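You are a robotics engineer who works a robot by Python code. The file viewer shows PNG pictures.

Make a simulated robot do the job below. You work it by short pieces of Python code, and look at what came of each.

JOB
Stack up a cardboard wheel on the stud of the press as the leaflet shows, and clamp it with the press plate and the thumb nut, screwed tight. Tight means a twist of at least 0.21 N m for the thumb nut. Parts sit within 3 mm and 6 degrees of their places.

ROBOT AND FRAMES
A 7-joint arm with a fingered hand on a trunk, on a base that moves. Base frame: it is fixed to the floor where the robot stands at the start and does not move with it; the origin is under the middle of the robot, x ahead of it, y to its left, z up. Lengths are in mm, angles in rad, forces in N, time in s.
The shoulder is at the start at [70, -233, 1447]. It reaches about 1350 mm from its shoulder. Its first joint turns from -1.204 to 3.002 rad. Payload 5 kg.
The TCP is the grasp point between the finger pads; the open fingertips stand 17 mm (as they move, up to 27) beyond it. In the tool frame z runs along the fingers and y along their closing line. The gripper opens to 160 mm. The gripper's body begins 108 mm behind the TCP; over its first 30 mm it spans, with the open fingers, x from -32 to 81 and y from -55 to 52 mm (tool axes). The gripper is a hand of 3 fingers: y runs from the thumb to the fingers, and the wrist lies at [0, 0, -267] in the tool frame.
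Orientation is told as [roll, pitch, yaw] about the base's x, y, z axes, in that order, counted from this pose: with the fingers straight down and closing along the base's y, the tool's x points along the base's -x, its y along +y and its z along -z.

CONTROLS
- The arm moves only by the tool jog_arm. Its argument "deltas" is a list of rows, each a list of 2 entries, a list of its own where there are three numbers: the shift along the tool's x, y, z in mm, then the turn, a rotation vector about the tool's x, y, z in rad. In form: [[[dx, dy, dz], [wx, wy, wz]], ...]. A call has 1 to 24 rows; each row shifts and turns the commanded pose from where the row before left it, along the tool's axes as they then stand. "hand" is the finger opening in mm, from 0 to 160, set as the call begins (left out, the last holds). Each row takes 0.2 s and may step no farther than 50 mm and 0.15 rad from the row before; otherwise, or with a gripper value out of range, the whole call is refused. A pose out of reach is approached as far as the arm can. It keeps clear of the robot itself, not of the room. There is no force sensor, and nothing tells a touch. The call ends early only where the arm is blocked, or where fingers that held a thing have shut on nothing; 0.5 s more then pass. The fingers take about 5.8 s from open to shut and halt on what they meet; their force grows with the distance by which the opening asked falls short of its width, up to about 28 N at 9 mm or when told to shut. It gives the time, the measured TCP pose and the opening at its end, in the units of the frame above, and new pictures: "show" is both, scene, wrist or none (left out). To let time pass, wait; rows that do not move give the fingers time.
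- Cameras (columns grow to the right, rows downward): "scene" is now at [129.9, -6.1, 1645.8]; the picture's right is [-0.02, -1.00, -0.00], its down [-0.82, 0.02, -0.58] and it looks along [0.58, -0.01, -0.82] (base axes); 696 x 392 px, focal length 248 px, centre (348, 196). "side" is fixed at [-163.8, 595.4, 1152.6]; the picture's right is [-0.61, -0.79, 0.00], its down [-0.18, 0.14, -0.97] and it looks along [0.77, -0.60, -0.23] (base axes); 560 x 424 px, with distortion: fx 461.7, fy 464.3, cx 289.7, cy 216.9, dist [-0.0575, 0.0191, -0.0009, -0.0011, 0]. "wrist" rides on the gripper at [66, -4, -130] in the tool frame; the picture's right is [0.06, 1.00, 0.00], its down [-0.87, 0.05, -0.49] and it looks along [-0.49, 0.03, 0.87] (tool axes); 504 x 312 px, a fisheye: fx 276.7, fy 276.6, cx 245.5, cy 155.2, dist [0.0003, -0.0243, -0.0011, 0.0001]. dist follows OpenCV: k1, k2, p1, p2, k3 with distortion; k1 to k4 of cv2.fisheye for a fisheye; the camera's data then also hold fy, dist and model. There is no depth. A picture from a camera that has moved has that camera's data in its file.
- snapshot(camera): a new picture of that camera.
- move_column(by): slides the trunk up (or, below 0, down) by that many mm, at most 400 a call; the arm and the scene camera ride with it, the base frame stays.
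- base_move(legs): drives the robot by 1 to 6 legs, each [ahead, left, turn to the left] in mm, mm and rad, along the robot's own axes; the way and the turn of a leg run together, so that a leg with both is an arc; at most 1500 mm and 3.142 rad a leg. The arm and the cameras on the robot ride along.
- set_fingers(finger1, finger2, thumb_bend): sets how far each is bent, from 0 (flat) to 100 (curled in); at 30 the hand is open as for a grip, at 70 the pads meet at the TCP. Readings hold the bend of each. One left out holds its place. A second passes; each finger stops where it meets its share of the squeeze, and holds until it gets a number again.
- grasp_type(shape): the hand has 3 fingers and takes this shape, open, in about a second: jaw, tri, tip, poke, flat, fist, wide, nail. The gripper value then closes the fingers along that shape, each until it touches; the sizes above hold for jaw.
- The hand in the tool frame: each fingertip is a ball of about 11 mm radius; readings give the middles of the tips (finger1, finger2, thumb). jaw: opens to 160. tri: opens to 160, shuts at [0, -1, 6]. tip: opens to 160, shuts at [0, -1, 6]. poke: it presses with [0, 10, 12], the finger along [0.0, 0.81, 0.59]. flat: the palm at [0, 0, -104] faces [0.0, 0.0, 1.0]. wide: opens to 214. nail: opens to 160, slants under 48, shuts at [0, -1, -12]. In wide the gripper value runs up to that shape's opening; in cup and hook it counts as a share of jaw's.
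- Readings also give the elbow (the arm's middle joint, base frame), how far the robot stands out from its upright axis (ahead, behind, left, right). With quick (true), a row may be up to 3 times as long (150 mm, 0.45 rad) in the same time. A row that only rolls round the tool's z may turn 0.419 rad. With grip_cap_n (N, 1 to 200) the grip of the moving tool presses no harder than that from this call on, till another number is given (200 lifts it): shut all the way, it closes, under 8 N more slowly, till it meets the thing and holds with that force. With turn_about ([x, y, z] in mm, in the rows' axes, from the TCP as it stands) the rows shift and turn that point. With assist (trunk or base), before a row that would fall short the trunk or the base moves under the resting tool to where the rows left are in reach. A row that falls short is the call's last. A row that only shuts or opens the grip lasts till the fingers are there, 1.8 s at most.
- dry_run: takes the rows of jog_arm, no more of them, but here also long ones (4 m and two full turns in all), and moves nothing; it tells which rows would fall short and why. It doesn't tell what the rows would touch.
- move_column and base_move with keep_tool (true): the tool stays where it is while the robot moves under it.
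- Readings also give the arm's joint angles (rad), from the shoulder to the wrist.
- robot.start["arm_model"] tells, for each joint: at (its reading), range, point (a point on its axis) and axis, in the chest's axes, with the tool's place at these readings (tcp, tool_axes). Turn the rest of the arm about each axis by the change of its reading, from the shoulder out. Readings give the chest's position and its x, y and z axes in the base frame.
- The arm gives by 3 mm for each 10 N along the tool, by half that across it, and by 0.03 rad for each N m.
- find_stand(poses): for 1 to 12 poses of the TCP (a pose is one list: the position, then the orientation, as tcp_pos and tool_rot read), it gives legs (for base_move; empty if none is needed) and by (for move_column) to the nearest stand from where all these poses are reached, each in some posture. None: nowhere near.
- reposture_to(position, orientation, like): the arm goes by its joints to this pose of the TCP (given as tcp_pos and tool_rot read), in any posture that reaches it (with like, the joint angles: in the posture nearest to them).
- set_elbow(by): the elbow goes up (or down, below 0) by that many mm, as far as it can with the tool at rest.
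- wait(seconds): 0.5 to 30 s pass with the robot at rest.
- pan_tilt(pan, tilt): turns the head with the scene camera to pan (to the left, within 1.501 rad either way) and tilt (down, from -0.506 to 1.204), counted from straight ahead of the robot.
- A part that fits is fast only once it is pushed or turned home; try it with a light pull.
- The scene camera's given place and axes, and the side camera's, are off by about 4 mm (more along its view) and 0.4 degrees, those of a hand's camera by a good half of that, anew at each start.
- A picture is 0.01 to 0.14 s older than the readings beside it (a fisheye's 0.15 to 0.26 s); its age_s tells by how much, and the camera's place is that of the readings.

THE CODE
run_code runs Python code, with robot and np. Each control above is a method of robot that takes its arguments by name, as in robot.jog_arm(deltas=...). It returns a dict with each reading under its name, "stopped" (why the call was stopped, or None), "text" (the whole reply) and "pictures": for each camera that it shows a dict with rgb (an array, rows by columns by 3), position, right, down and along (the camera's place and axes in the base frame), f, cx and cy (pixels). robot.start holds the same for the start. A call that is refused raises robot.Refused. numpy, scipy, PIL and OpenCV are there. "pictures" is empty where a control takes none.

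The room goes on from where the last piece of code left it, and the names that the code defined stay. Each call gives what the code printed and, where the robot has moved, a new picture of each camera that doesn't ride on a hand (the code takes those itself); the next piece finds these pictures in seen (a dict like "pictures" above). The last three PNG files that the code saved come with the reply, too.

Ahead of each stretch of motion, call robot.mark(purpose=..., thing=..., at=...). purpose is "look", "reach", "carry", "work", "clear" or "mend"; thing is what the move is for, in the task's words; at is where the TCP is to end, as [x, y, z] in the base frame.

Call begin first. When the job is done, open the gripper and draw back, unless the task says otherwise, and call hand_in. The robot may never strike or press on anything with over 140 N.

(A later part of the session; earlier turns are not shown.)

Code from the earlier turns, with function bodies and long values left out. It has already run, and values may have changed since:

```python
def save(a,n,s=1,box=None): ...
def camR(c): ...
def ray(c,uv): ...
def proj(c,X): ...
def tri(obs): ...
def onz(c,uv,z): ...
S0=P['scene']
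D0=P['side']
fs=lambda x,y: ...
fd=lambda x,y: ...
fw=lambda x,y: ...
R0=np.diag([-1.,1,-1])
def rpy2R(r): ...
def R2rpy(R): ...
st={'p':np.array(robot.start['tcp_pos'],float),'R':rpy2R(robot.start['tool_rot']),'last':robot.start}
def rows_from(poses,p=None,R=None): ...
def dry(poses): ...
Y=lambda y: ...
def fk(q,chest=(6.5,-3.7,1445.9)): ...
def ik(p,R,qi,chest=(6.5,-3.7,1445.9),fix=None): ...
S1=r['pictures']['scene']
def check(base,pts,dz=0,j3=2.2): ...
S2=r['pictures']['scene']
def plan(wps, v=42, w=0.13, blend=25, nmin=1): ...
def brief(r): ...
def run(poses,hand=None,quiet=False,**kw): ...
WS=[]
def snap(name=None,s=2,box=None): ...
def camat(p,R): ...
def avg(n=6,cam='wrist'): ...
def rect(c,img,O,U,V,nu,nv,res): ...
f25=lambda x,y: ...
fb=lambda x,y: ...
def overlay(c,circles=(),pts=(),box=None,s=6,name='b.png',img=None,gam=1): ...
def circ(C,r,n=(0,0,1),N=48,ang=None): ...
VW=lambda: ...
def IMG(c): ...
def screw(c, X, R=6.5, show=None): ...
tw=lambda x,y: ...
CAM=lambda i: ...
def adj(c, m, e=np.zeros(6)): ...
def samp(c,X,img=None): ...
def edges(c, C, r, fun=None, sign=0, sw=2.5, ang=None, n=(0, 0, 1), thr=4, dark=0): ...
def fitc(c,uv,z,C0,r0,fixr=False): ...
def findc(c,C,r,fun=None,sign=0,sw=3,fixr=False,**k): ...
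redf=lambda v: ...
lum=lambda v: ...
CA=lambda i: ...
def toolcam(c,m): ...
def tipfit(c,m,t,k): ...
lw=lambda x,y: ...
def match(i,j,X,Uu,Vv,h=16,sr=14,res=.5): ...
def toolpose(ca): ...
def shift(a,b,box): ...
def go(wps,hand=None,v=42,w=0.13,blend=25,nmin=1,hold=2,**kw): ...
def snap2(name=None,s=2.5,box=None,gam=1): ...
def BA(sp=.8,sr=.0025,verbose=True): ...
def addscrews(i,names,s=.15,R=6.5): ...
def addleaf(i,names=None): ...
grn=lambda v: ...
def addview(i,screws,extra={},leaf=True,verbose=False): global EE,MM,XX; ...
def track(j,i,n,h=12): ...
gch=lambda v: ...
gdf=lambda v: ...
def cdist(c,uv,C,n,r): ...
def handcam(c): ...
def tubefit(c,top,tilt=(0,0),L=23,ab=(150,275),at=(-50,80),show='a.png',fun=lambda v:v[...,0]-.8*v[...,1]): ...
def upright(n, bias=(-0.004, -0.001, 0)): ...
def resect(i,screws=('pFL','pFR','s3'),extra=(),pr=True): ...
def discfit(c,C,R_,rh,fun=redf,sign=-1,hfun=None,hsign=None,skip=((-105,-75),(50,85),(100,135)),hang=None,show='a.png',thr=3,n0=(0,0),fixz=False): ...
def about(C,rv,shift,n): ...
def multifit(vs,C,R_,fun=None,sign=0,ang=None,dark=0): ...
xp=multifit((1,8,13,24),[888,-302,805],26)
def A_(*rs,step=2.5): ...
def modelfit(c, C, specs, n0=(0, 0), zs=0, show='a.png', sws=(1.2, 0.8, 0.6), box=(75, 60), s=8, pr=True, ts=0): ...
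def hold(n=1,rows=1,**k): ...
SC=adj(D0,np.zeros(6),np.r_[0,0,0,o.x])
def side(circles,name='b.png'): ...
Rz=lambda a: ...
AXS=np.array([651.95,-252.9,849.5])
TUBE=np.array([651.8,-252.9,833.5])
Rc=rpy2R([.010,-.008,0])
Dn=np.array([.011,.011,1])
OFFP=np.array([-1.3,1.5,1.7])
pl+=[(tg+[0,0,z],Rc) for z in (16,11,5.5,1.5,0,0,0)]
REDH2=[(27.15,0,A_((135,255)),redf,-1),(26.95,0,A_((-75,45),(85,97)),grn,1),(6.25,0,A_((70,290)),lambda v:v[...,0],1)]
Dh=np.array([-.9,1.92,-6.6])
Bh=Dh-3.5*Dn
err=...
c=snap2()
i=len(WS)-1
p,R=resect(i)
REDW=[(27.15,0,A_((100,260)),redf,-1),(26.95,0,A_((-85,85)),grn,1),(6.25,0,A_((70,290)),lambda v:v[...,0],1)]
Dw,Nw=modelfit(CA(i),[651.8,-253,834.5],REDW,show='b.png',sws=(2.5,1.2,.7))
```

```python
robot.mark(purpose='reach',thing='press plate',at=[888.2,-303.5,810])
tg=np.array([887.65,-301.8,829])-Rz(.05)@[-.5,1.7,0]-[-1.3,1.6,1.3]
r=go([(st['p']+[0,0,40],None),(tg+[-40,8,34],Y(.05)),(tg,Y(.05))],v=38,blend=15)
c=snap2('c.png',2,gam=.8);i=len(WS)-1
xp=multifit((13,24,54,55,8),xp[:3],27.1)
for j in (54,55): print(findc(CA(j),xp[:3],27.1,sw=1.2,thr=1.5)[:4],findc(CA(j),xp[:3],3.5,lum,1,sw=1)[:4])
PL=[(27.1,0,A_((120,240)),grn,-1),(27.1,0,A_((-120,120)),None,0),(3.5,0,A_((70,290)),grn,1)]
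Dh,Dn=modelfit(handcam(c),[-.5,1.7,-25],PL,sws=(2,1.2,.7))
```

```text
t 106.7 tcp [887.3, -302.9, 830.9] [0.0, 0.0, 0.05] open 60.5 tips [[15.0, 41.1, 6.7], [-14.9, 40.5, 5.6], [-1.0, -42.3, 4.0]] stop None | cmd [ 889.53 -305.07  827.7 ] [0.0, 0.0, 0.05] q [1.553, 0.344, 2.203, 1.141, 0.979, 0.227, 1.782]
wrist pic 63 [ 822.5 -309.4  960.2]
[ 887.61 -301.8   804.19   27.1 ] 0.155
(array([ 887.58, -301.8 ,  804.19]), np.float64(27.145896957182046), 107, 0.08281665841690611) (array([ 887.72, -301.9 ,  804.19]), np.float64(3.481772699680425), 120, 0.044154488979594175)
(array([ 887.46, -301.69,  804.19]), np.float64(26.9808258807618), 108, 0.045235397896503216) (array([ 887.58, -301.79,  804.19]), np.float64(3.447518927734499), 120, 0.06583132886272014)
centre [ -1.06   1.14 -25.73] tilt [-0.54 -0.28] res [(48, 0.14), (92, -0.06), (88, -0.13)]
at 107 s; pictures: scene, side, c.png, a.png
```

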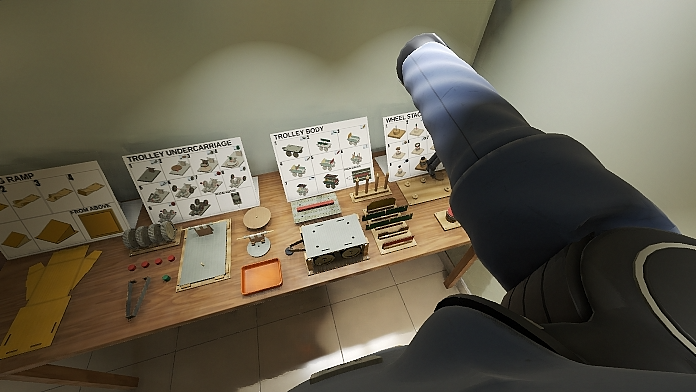

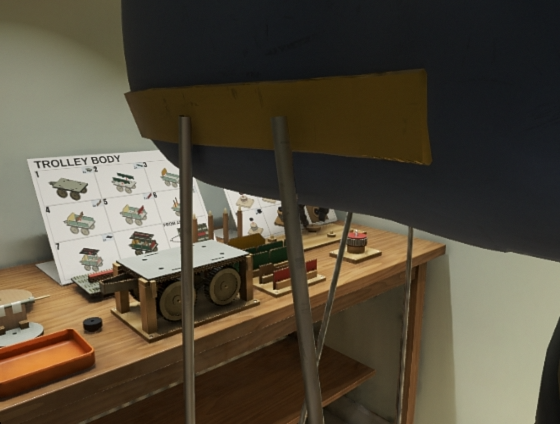

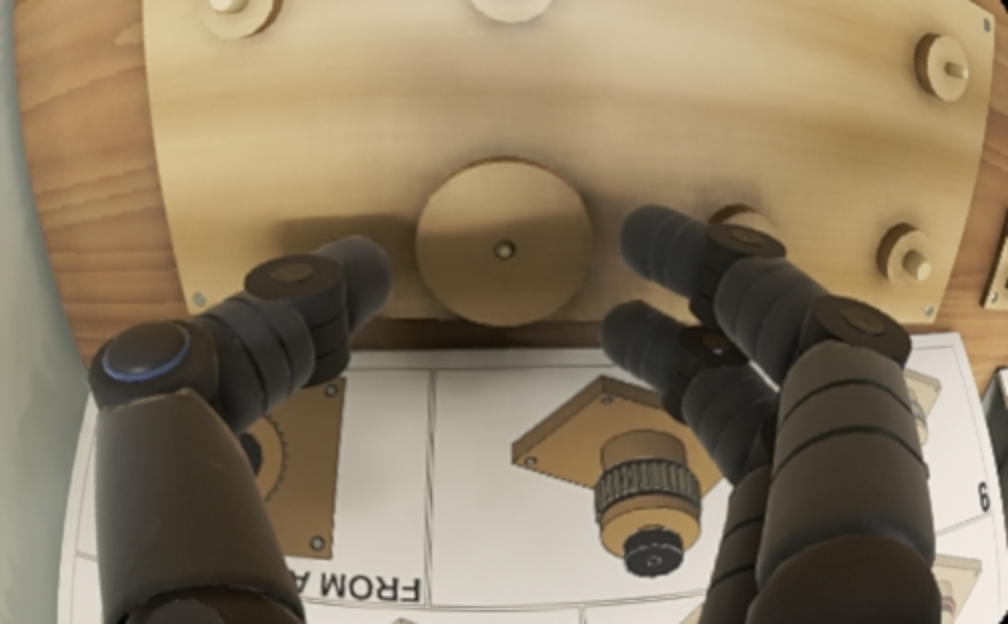

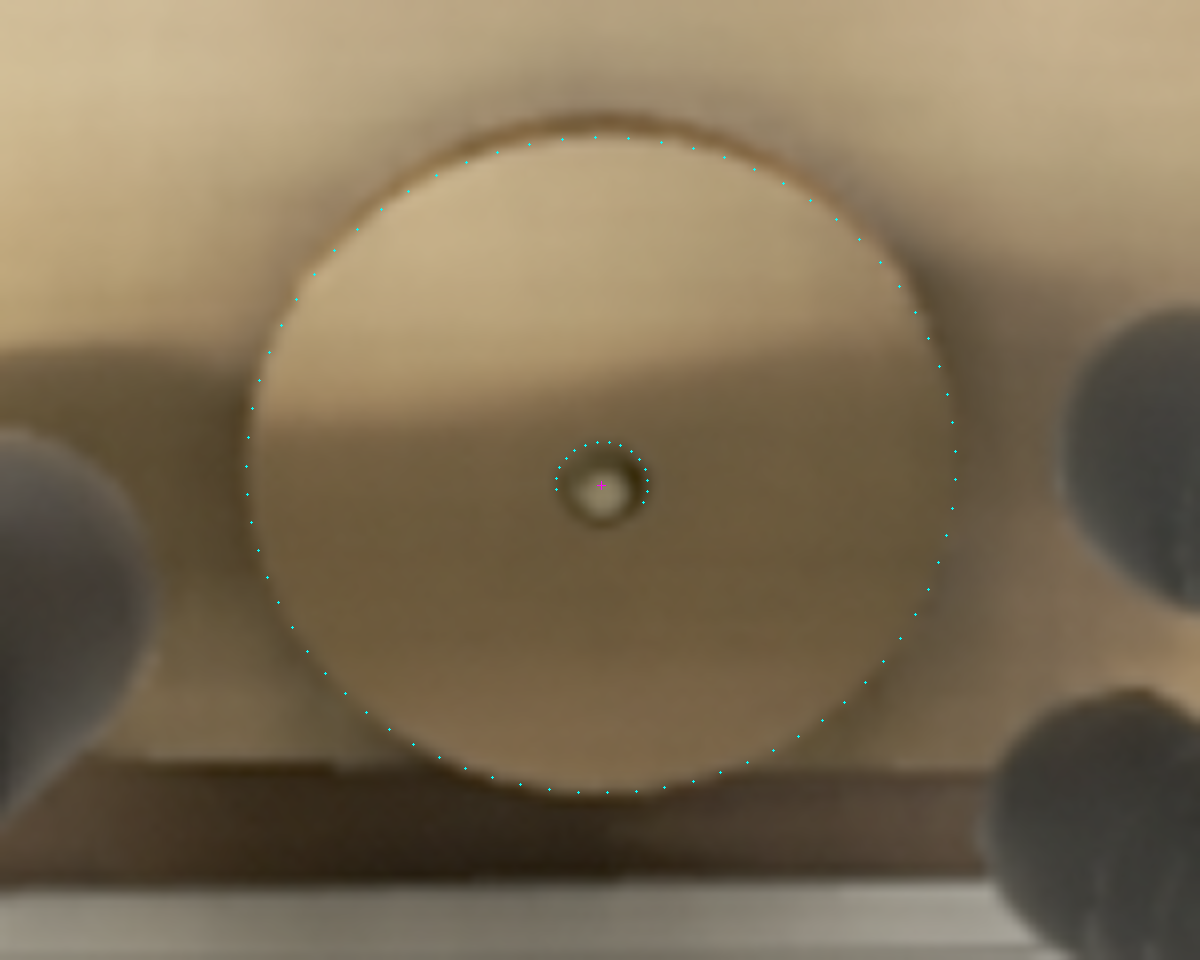

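```python
d=Rz(.05)@(Dh-[-.7,1.7,-5.3])
r=go([(st['p']+d,None)],v=12,hold=1)
c=snap2();i=len(WS)-1;Dh,Dn=modelfit(handcam(c),[-.7,1.7,-6],PL,sws=(2,1.2,.7),show=None)
p,R=resect(i,('tBR','tBL'),[(xp[:3],proj(handcam(c),Dh))]);print('by screws',R0@R.T@(xp[:3]-p));iP=i
assert np.abs(Dh-[-.7,1.7,-6]).max()<1.8
r=run([(st['p'],st['R'])]*2,hand=0,grip_cap_n=12)
PLH=[(27.1,0,A_((135,245)),grn,-1),(27.1,0,A_((-72,45),(85,97)),None,0),(3.45,0,A_((0,360)),grn,1)]
c=snap2();Dh,Dn=modelfit(handcam(c),Dh,PLH,sws=(1.8,1.2,.7),show='b.png')
robot.mark(purpose='carry',thing='press plate',at=[652.6,-254.8,847])
Rc=rpy2R([.003,0,0]);Bh=Dh-[0,0,8]
tg=AXS+[0,0,4]-Bh-OFFP
pl=plan([(st['p']+[0,0,20],None)],v=10)
r=run(pl,quiet=True)
r=go([([865,-299,866],None),(tg+[12,-3,10],Rc),(tg,Rc)],v=35,blend=15)
c=snap2();i=len(WS)-1;p,R=resect(i)
Dh,Dn=modelfit(handcam(c),Dh,PLH);print('plate-stud',p+R@R0@(Dh-8*Dn)-AXS,np.degrees(R@R0@Dn)[:2])
```

```text
t 108.4 tcp [888.3, -303.9, 809.1] [0.002, 0.0, 0.05] open 60.5 tips [[15.0, 41.1, 6.7], [-14.9, 40.5, 5.6], [-1.0, -42.3, 4.0]] stop None | cmd [ 889.2  -305.65  807.27] [0.0, 0.0, 0.05] q [1.524, 0.354, 2.222, 1.11, 0.965, 0.22, 1.794]
wrist pic 64 [ 821.9 -310.4  938.9]
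centre [-0.99  1.79 -3.76] tilt [0.95 0.17] res [(48, 0.07), (95, -0.03), (80, -0.17)]
view 64 true [ 886.77 -303.84  808.86] [ 0.24  1.37 40.89] true-cmd [-2.43  1.81  1.59] e [-0.48  0.26  0.35] [ 1.25  4.05 -9.43] res [ -0.11 -11.2   -0.    -0.14   0.08   2.44]
by screws [ 0.93  2.   -4.66]
Traceback (most recent call last):
  File "code80", line 6, in <module>
    assert np.abs(Dh-[-.7,1.7,-6]).max()<1.8
           ^^^^^^^^^^^^^^^^^^^^^^^^^^^^^^^^^
AssertionError
at 108 s; pictures: scene, side
```

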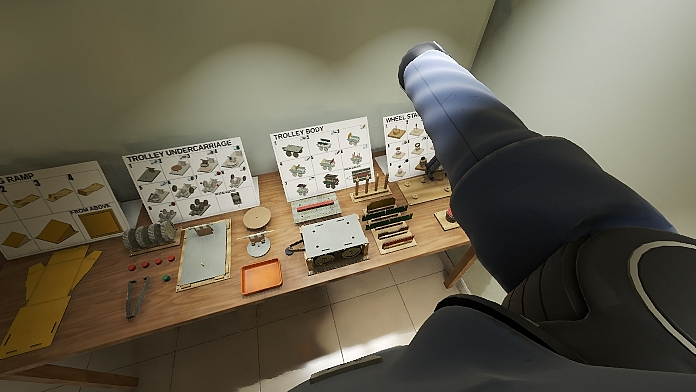

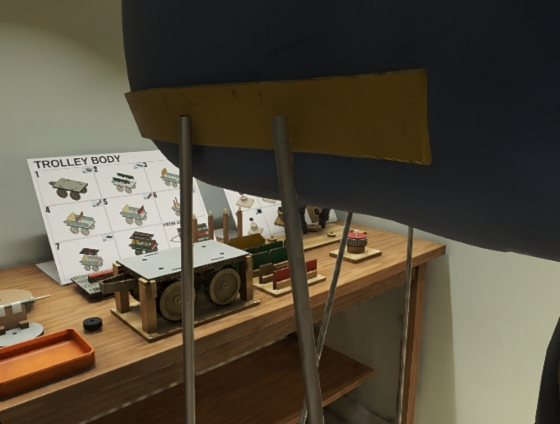

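```python
r=run([(st['p']+[0,0,.8],st['R'])]*3,hand=0,grip_cap_n=12)
PLH=[(27.1,0,A_((135,245)),grn,-1),(27.1,0,A_((-72,45),(85,97)),None,0),(3.45,0,A_((0,360)),grn,1)]
c=snap2();Dh,Dn=modelfit(handcam(c),Dh,PLH,sws=(1.8,1.2,.7),show='b.png')
robot.mark(purpose='carry',thing='press plate',at=[652.6,-254.8,847])
Rc=rpy2R([.003,0,0]);Bh=Dh-[0,0,8]
tg=AXS+[0,0,4.5]-Bh-OFFP
pl=plan([(st['p']+[0,0,20],None)],v=10)
r=run(pl,quiet=True)
r=go([([865,-299,866],None),(tg+[12,-3,10],Rc),(tg,Rc)],v=35,blend=15)
c=snap2();i=len(WS)-1;p,R=resect(i)
Dh,Dn=modelfit(handcam(c),Dh,PLH);print('plate-stud',p+R@R0@(Dh-8*Dn)-AXS,np.degrees(R@R0@Dn)[:2])
```

```text
t 110.0 tcp [887.8, -303.5, 810.4] [0.0, 0.0, 0.05] open 45.9 tips [[14.9, 33.6, 6.3], [-15.8, 32.0, 4.7], [-0.6, -34.3, 5.2]] stop None | cmd [ 889.2  -305.65  808.07] [0.0, 0.0, 0.05] q [1.525, 0.353, 2.222, 1.112, 0.965, 0.22, 1.792]
wrist pic 65 [ 822.3 -309.2  940.4]
centre [-1.13  1.73 -4.  ] tilt [1.06 0.15] res [(43, 0.14), (52, -0.08), (144, -0.11)]
t 114.1 tcp [653.2, -252.5, 866.9] [0.0, -0.002, -0.001] open 45.9 tips [[14.9, 33.6, 6.3], [-15.8, 32.0, 4.7], [-0.6, -34.3, 5.2]] stop None | cmd [ 654.38 -256.13  864.3 ] [0.003, 0.0, 0.0] q [1.627, 0.171, 2.119, 1.833, 1.016, -0.091, 1.431]
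wrist pic 66 [ 587.1 -256.7  997.3]
view 66 true [ 652.92 -254.49  866.7 ] [ 0.71 -0.51 -2.01] true-cmd [-1.46  1.65  2.4 ] e [ 0.05 -1.34 -0.34] [0.87 0.89 1.09] res [-0.25  0.11  0.1  -0.05  0.12 -0.09]
centre [ 0.05  2.01 -6.62] tilt [-0.05  0.71] res [(52, 0.06), (144, -0.25)]
plate-stud [1.04 0.33 2.58] [-0.08  0.67]
at 114 s; pictures: scene, side, b.png, a.png
```

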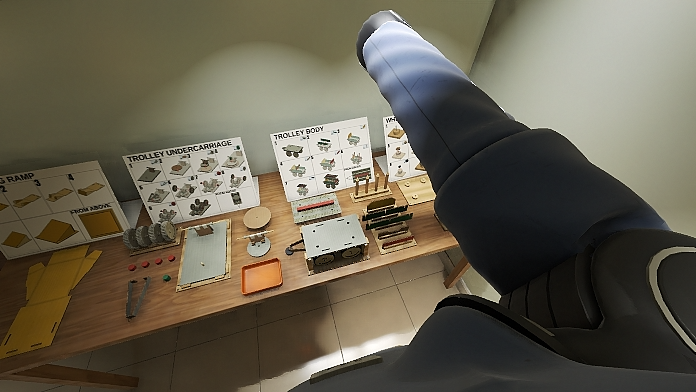

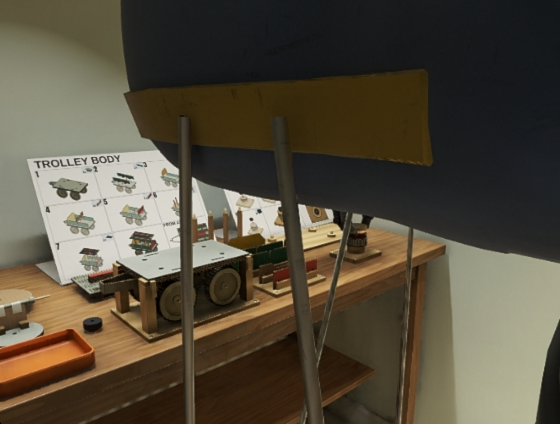

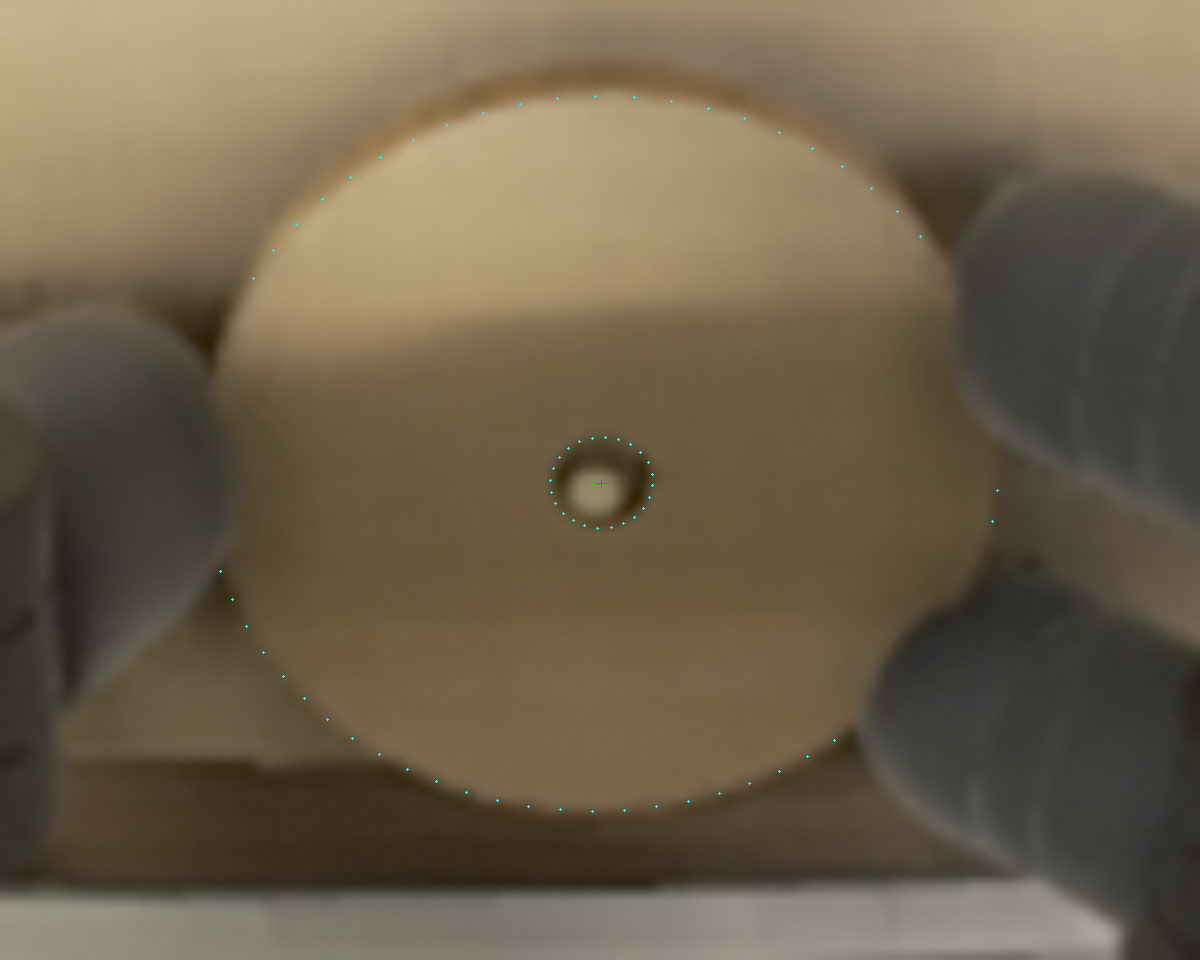

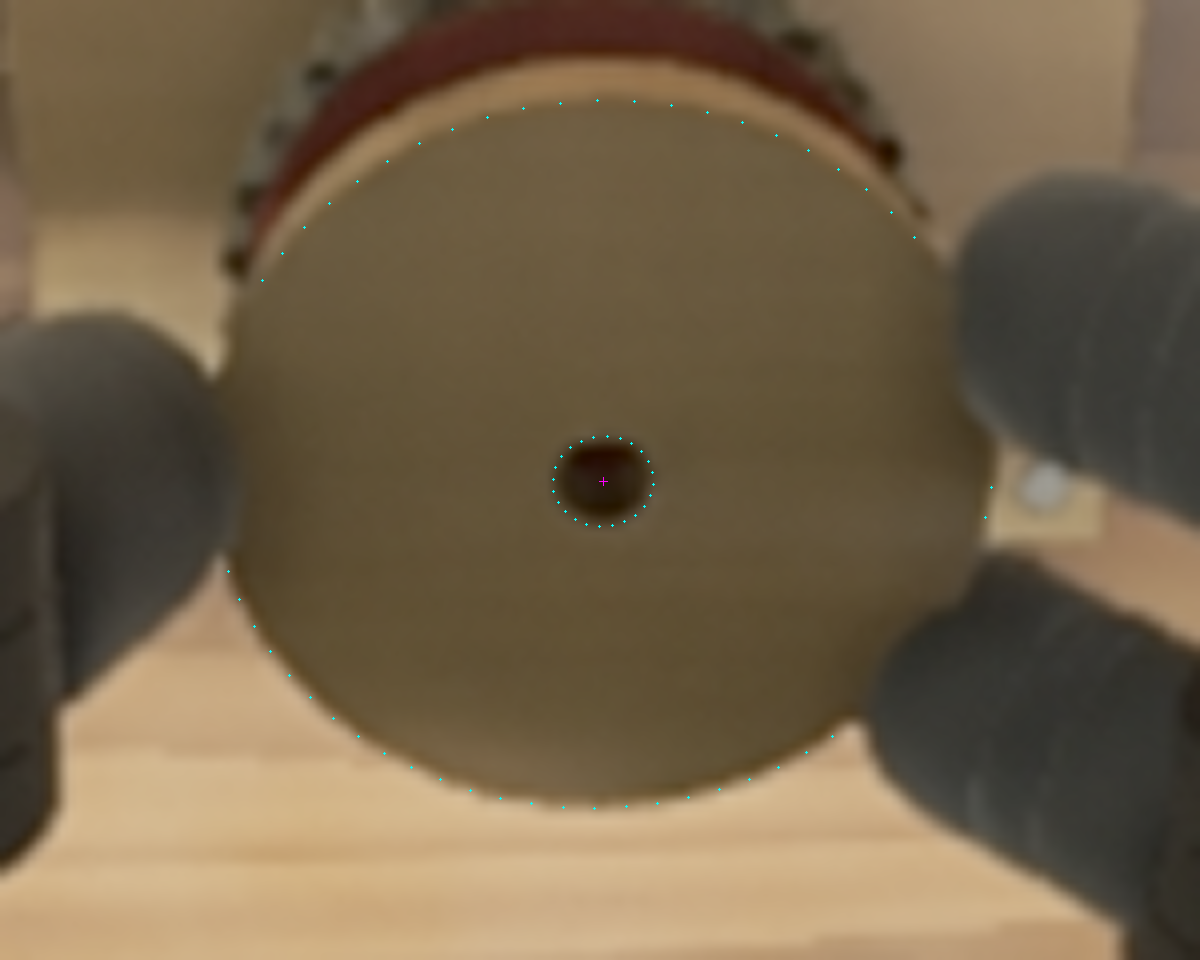

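```python
ling=lambda v:600*(np.clip(v[...,1],0,255)/255)**2.2
for j,z,sg in((63,-25.7,-1),(64,-4,-1),(65,-4,-1),(66,-4.5,1)):
    sp=[(27.0,0,A_((135,245)),ling,sg),(27.0,0,A_((-72,45),(85,97)),ling,0),(3.45,0,A_((0,360)),ling,1)]
    D,N=modelfit(handcam(WS[j]),[-1,1.1 if j==63 else 1.8,z],sp,show=None)
D2,N2=modelfit(handcam(WS[66]),D,sp+[(27.0,8,A_((135,235)),ling,-1)])
p,R=resect(63,('tBR','tBL','tFL'),[(xp[:3],proj(handcam(WS[63]),[-1.06,1.14,-25.73]))]);print('63 by screws',R0@R.T@(xp[:3]-p))
p,R=resect(66,('pFL','pFR','s3','pBL'));print(p+R@R0@(D-8*N)-AXS)
```

```text
centre [ -1.85   1.14 -23.65] tilt [ 1.65 -0.93] res [(44, -0.0), (47, -0.05), (144, 0.11)]
centre [-1.15  1.71 -3.45] tilt [1.4  0.07] res [(44, 0.03), (51, -0.06), (139, 0.08)]
centre [-1.22  1.73 -3.89] tilt [1.33 0.2 ] res [(44, 0.06), (51, -0.08), (144, 0.02)]
centre [-0.94  1.85 -4.7 ] tilt [-0.25  0.45] res [(43, -0.0), (52, 0.03), (144, -0.05)]
centre [-0.81  1.87 -4.99] tilt [-0.52  0.45] res [(44, 0.03), (52, 0.03), (144, -0.04), (40, -0.02)]
view 63 true [ 888.74 -302.86  829.97] [-1.57 -2.54 49.59] true-cmd [-0.79  2.21  2.27] e [ 0.46 -0.13 -0.09] [-1.36 -1.06 -0.28] res [-0.01  0.15 -0.1   0.07  0.02 -0.02  0.04 -0.15]
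63 by screws [ -1.14   1.16 -25.77]
view 66 true [ 652.89 -254.69  866.99] [ 0.72 -1.38 -2.86] true-cmd [-1.49  1.44  2.69] e [-0.1  -1.5  -0.11] [0.88 0.02 0.25] res [-0.1  -0.01  0.4  -0.1   0.1  -0.3  -0.39  0.72]
[0.06 0.01 4.79]
at 114 s; pictures: a.png
```

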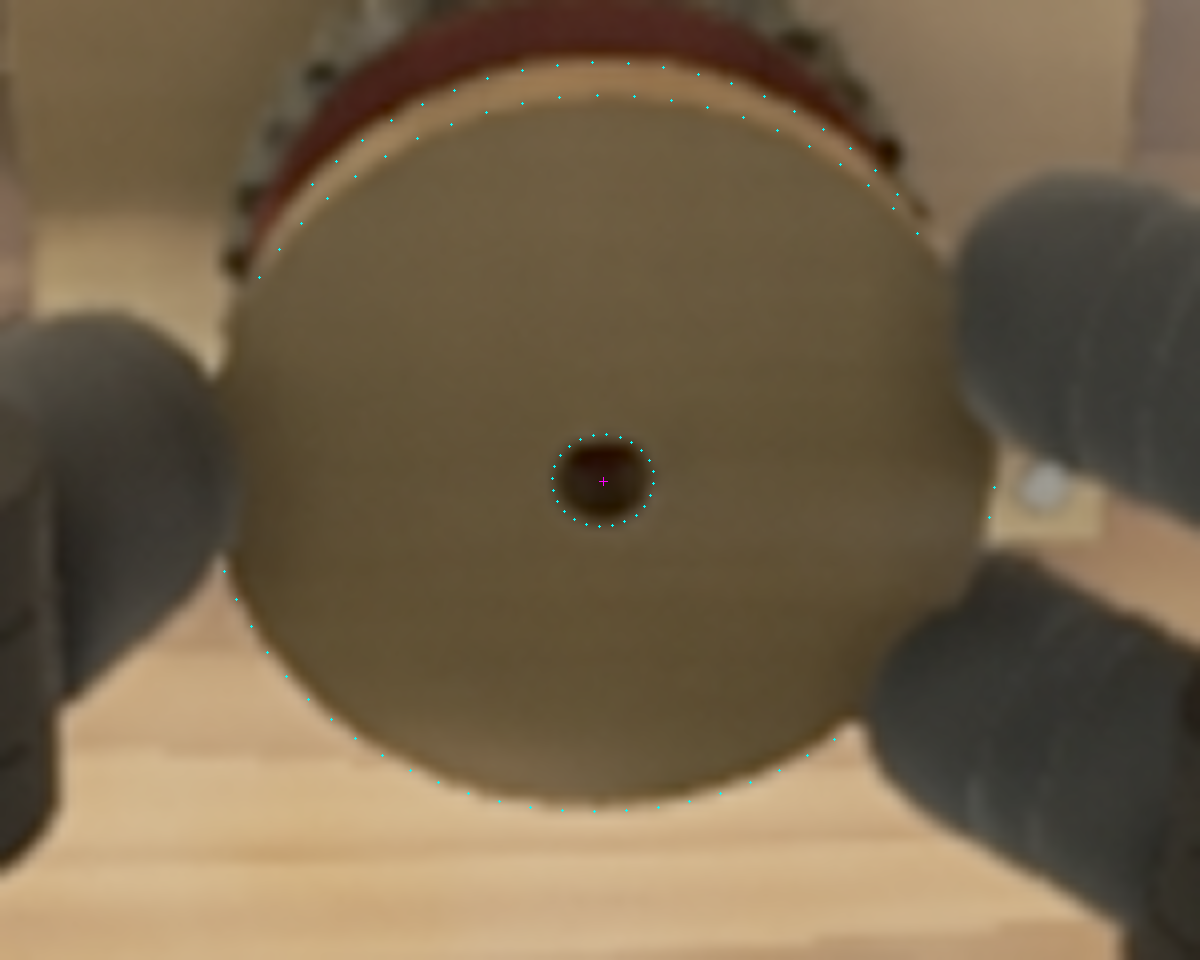

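```python
Dh=np.array([-.87,1.86,-4.85]);Bh=Dh-[0,0,8]
PL2=[(27.0,0,A_((135,245)),ling,1),(27.0,0,A_((-72,45),(85,97)),ling,0),(27.0,8,A_((135,235)),ling,-1)]
def chk(show=None):
    global p,R,c,i
    c=snap2();i=len(WS)-1;p,R=resect(i)
    D,N=modelfit(handcam(c),Dh,PL2,show=show);err=p+R@R0@Bh-AXS;print('plate-stud',err);return err,D,N
p0=st['p'].copy();r=run([(p0-[0,0,z],st['R']) for z in (1.5,3.6,3.6,3.6)])
err,D,N=chk()
assert np.hypot(*err[:2])<.9
p0=st['p']-np.r_[err[:2]*.7,0];r=run([(p0-[0,0,z],st['R']) for z in (.6,2,4.2,4.2)])
err,D,N=chk('a.png')
```

```text
t 114.9 tcp [653.3, -254.9, 863.2] [0.0, -0.002, -0.001] open 45.9 tips [[14.9, 33.6, 6.3], [-15.8, 32.0, 4.7], [-0.6, -34.3, 5.2]] stop None | cmd [ 654.38 -256.13  860.7 ] [0.003, 0.0, 0.0] q [1.621, 0.173, 2.124, 1.829, 1.014, -0.094, 1.435]
wrist pic 67 [ 586.9 -257.6  993.2]
view 67 true [ 653.06 -254.31  862.85] [ 2.47 -0.66 -1.6 ] true-cmd [-1.32  1.83  2.15] e [ 0.37 -0.52 -0.11] [1.85 0.33 1.78] res [-0.21  0.    0.11  0.04  0.13 -0.05]
centre [-0.85  1.94 -4.88] tilt [-0.54  0.72] res [(44, 0.03), (52, 0.01), (40, -0.02)]
plate-stud [0.25 0.49 0.5 ]
t 115.9 tcp [651.9, -252.9, 858.7] [0.0, -0.002, -0.001] open 45.9 tips [[14.9, 33.6, 6.3], [-15.8, 32.0, 4.7], [-0.6, -34.3, 5.2]] stop None | cmd [ 654.2  -256.47  856.5 ] [0.003, 0.0, 0.0] q [1.614, 0.175, 2.128, 1.826, 1.011, -0.098, 1.436]
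wrist pic 68 [ 586.4 -258.2  989.1]
view 68 true [ 652.19 -254.72  859.06] [ 3.64  0.11 -1.41] true-cmd [-2.01  1.75  2.56] e [ 0.1  -0.5   0.24] [1.75 0.66 0.52] res [-0.12 -0.03  0.04  0.03  0.1  -0.  ]
centre [-0.84  1.95 -4.9 ] tilt [-0.66  0.71] res [(43, 0.04), (52, 0.01), (40, -0.02)]
plate-stud [-0.63  0.09 -3.29]
at 116 s; pictures: scene, side, a.png
```

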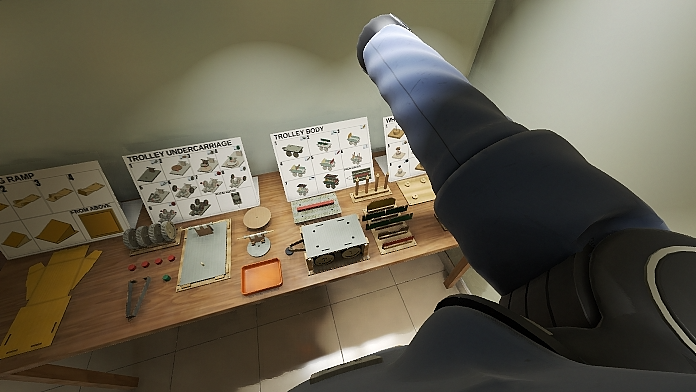

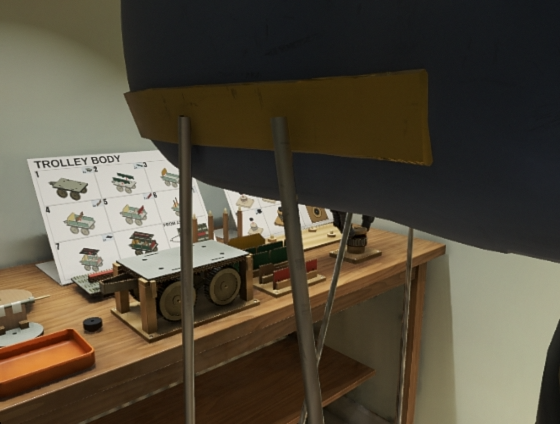

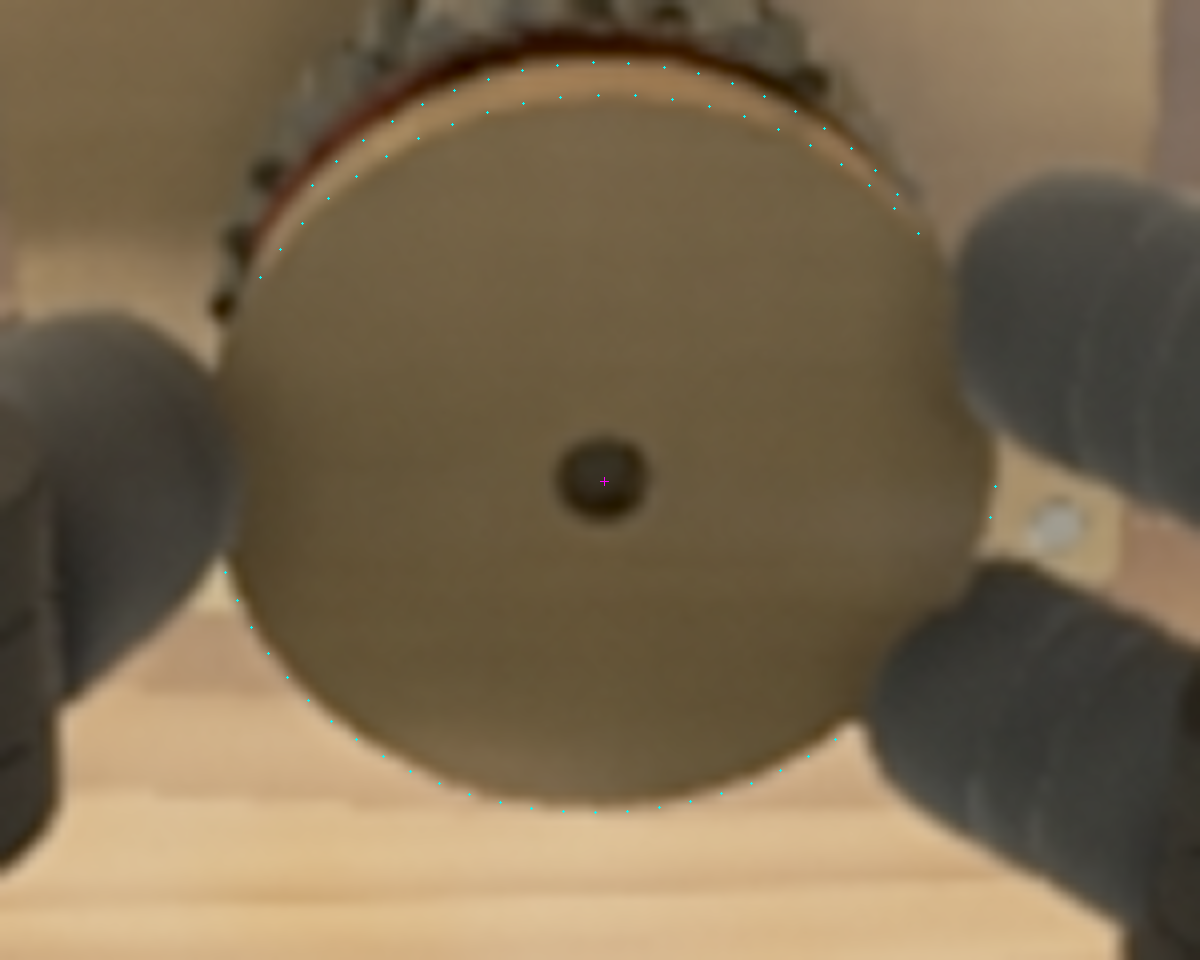

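```python
p0=st['p']+[.4,0,0];r=run([(p0-[0,0,z],st['R']) for z in (2,5.5,9.5,12,12)])
err,D,N=chk('b.png')
assert err[2]<-13.5
robot.mark(purpose='clear',thing='press plate',at=[652.6,-254.8,847])
r=run([(st['p'],st['R'])]*1,hand=58)
c=snap2();i=len(WS)-1;p,R=resect(i);iL=i
Pw,Pn=modelfit(CA(i),[652,-253,842],[(27.0,0,A_((135,245)),ling,1),(27.0,0,A_((-90,90)),ling,0),(27.0,8,A_((135,235)),ling,-1)])
overlay(CA(i),[circ(AXS,3,N=12)],[],(220,115,285,180),12,'c.png',gam=.6);
print(r['text'])
print('nut',tri([(S0,(170+527/8-.5,160+458/8-.5)),(D0,(648/7-.5,270+356/7-.5)),(S2,fw(1047,658))]), onz(SC,(648/7-.5,270+356/7-.5),794))
save(S2['rgb'],'b.png',12,(480,290,570,370))
```

```text
t 117.0 tcp [651.9, -253.8, 848.0] [0.0, -0.002, -0.003] open 45.9 tips [[14.9, 33.6, 6.3], [-15.8, 32.0, 4.7], [-0.6, -34.3, 5.2]] stop None | cmd [ 654.6  -256.47  844.5 ] [0.003, 0.0, 0.0] q [1.6, 0.18, 2.14, 1.812, 1.004, -0.106, 1.445]
wrist pic 69 [ 587.1 -258.6  977. ]
view 69 true [ 652.67 -254.97  847.17] [ 2.58  0.63 -2.27] true-cmd [-1.93  1.51  2.67] e [-0.06 -0.15  0.5 ] [ 2.22  0.81 -0.11] res [-0.05  0.12  0.01 -0.07  0.08 -0.06]
centre [-0.84  1.88 -4.31] tilt [-0.02  0.54] res [(42, 0.02), (52, 0.02), (40, -0.02)]
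plate-stud [ -0.15  -0.17 -15.17]
t 118.1 tcp [652.0, -253.7, 846.5] [0.0, -0.002, -0.001] open 57.6 tips [[14.7, 40.0, 5.4], [-14.7, 38.7, 6.3], [-0.2, -41.0, 5.2]] stop None | cmd [ 654.6  -256.47  844.5 ] [0.003, 0.0, 0.0] q [1.599, 0.178, 2.14, 1.812, 1.004, -0.108, 1.445]
wrist pic 70 [ 587.3 -256.8  976. ]
view 70 true [ 652.69 -254.73  846.25] [ 2.54 -0.2  -1.99] true-cmd [-1.91  1.74  1.75] e [-0.34 -1.73  0.52] [1.56 1.51 0.44] res [-0.14  0.08  0.02 -0.05  0.15 -0.06]
centre [ 651.58 -252.8   842.73] tilt [ 0.36 -0.01] res [(42, 0.04), (71, 0.01), (40, -0.05)]
time: 118.1
tcp_pos: [652.0, -253.7, 846.5]
tool_rot: [0.0, -0.002, -0.001]
opening: 57.6
shape: tip
bend: [56.0, 56.0, 56.0]
fingertips: [[14.7, 40.0, 5.4], [-14.7, 38.7, 6.3], [-0.2, -41.0, 5.2]]
joint angles: [1.599, 0.178, 2.14, 1.812, 1.004, -0.108, 1.445]
elbow: [685.7, 104.3, 1444.9]
joints allow a turn about the tool's z of: [1.745, -4.538]
trunk travel left (down, up): [-837.0, 103.0]
robot x, y, heading: [-1.7, 301.2, 0.255]
stands out: [708.0, 280.0, 280.0, 791.0]
chest position: [6.7, 297.7, 1448.4]
chest axes: [[0.9681, 0.2506, -0.0044], [-0.2506, 0.9681, 0.0046], [0.0055, -0.0033, 1.0]]
head pan, tilt: [-0.449, 0.852]
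nut (array([626.05, 423.64, 800.68]), [array([1.2, 1.9]), array([-3.3, -1.7]), array([ 1.2, -0.2])]) [635.85 416.59 794.  ]
at 118 s; pictures: scene, side, a.png, c.png, b.png
```

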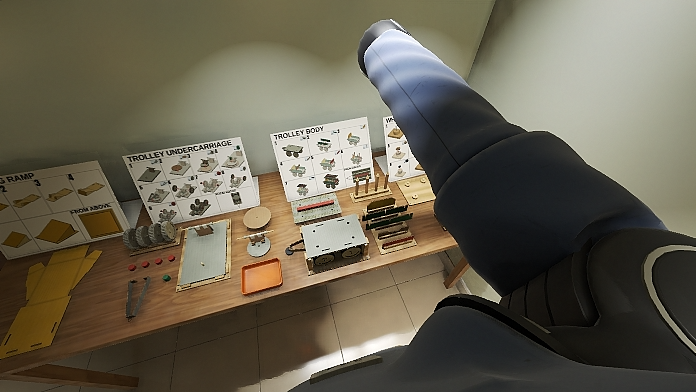

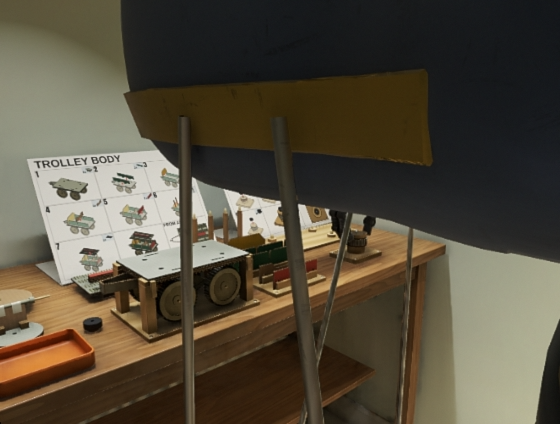

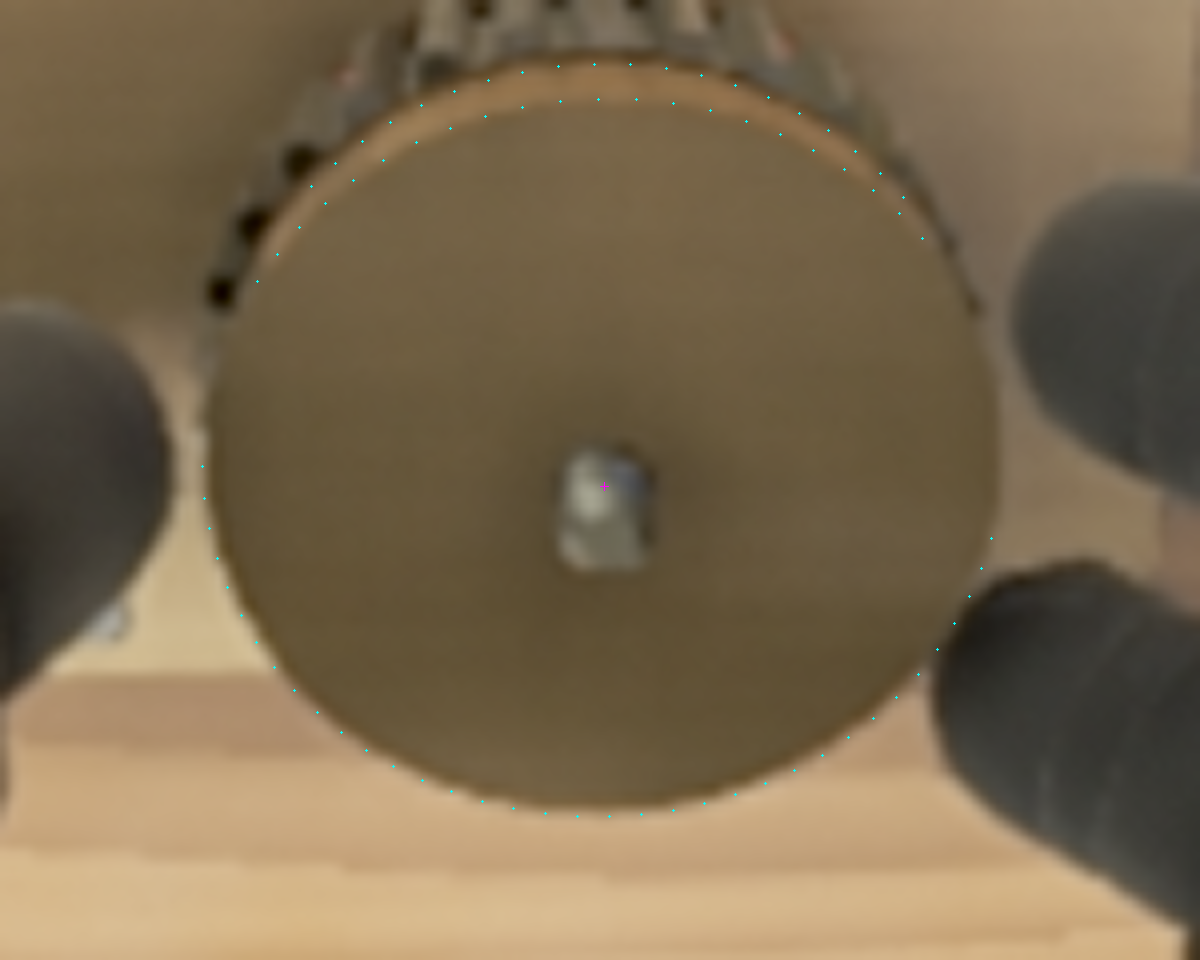

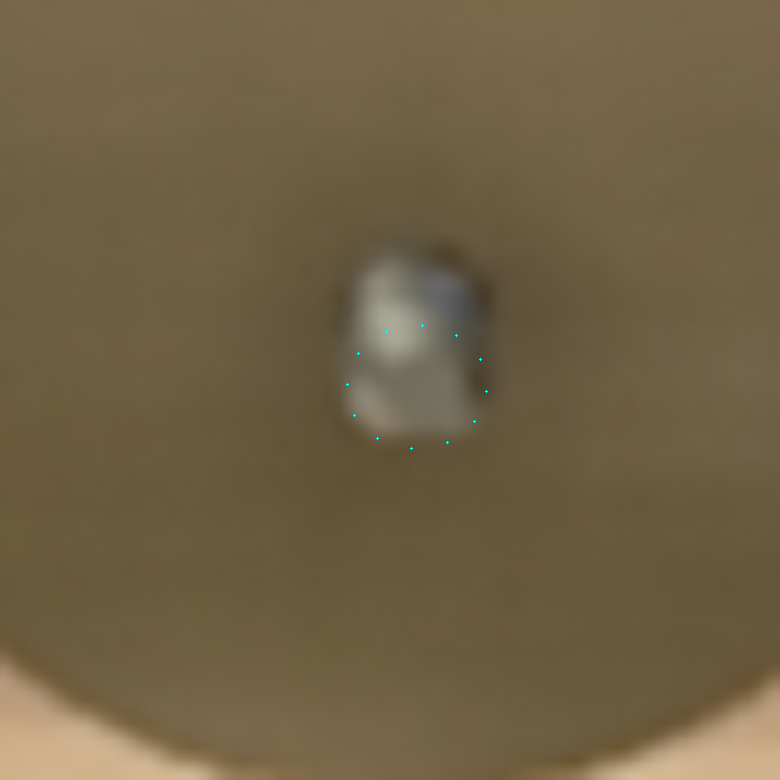

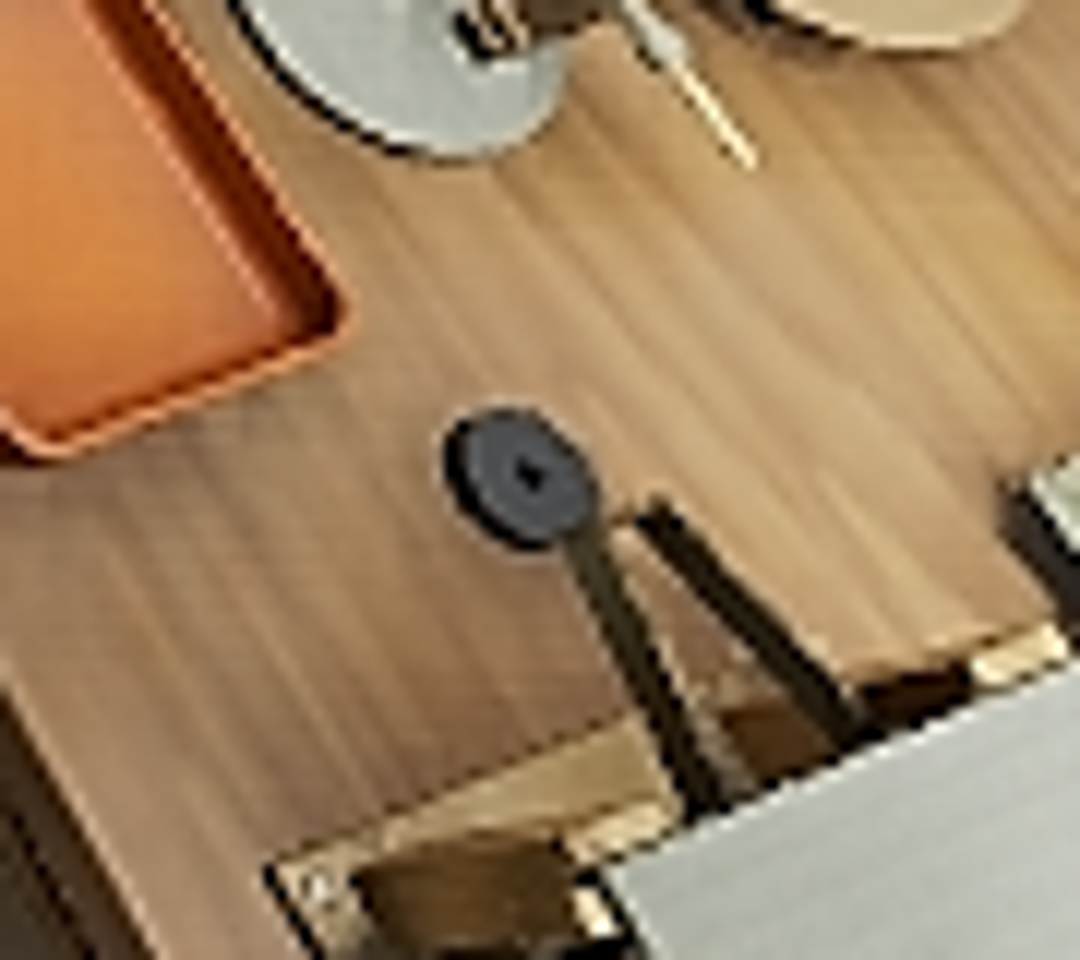

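```python
S4=dict(robot.snapshot(camera='scene')['pictures']['scene']);S4['avg']=avg(5,'scene')
save(S4['avg'],'a.png',12,(265,215,350,280))
sd=avg(6,'side');save(255*(sd/255)**.7,'b.png',10,(70,250,180,345))
save(S1['rgb'],'c.png',12,(400,195,470,255))
```

```text
at 118 s; pictures: a.png, b.png, c.png
```

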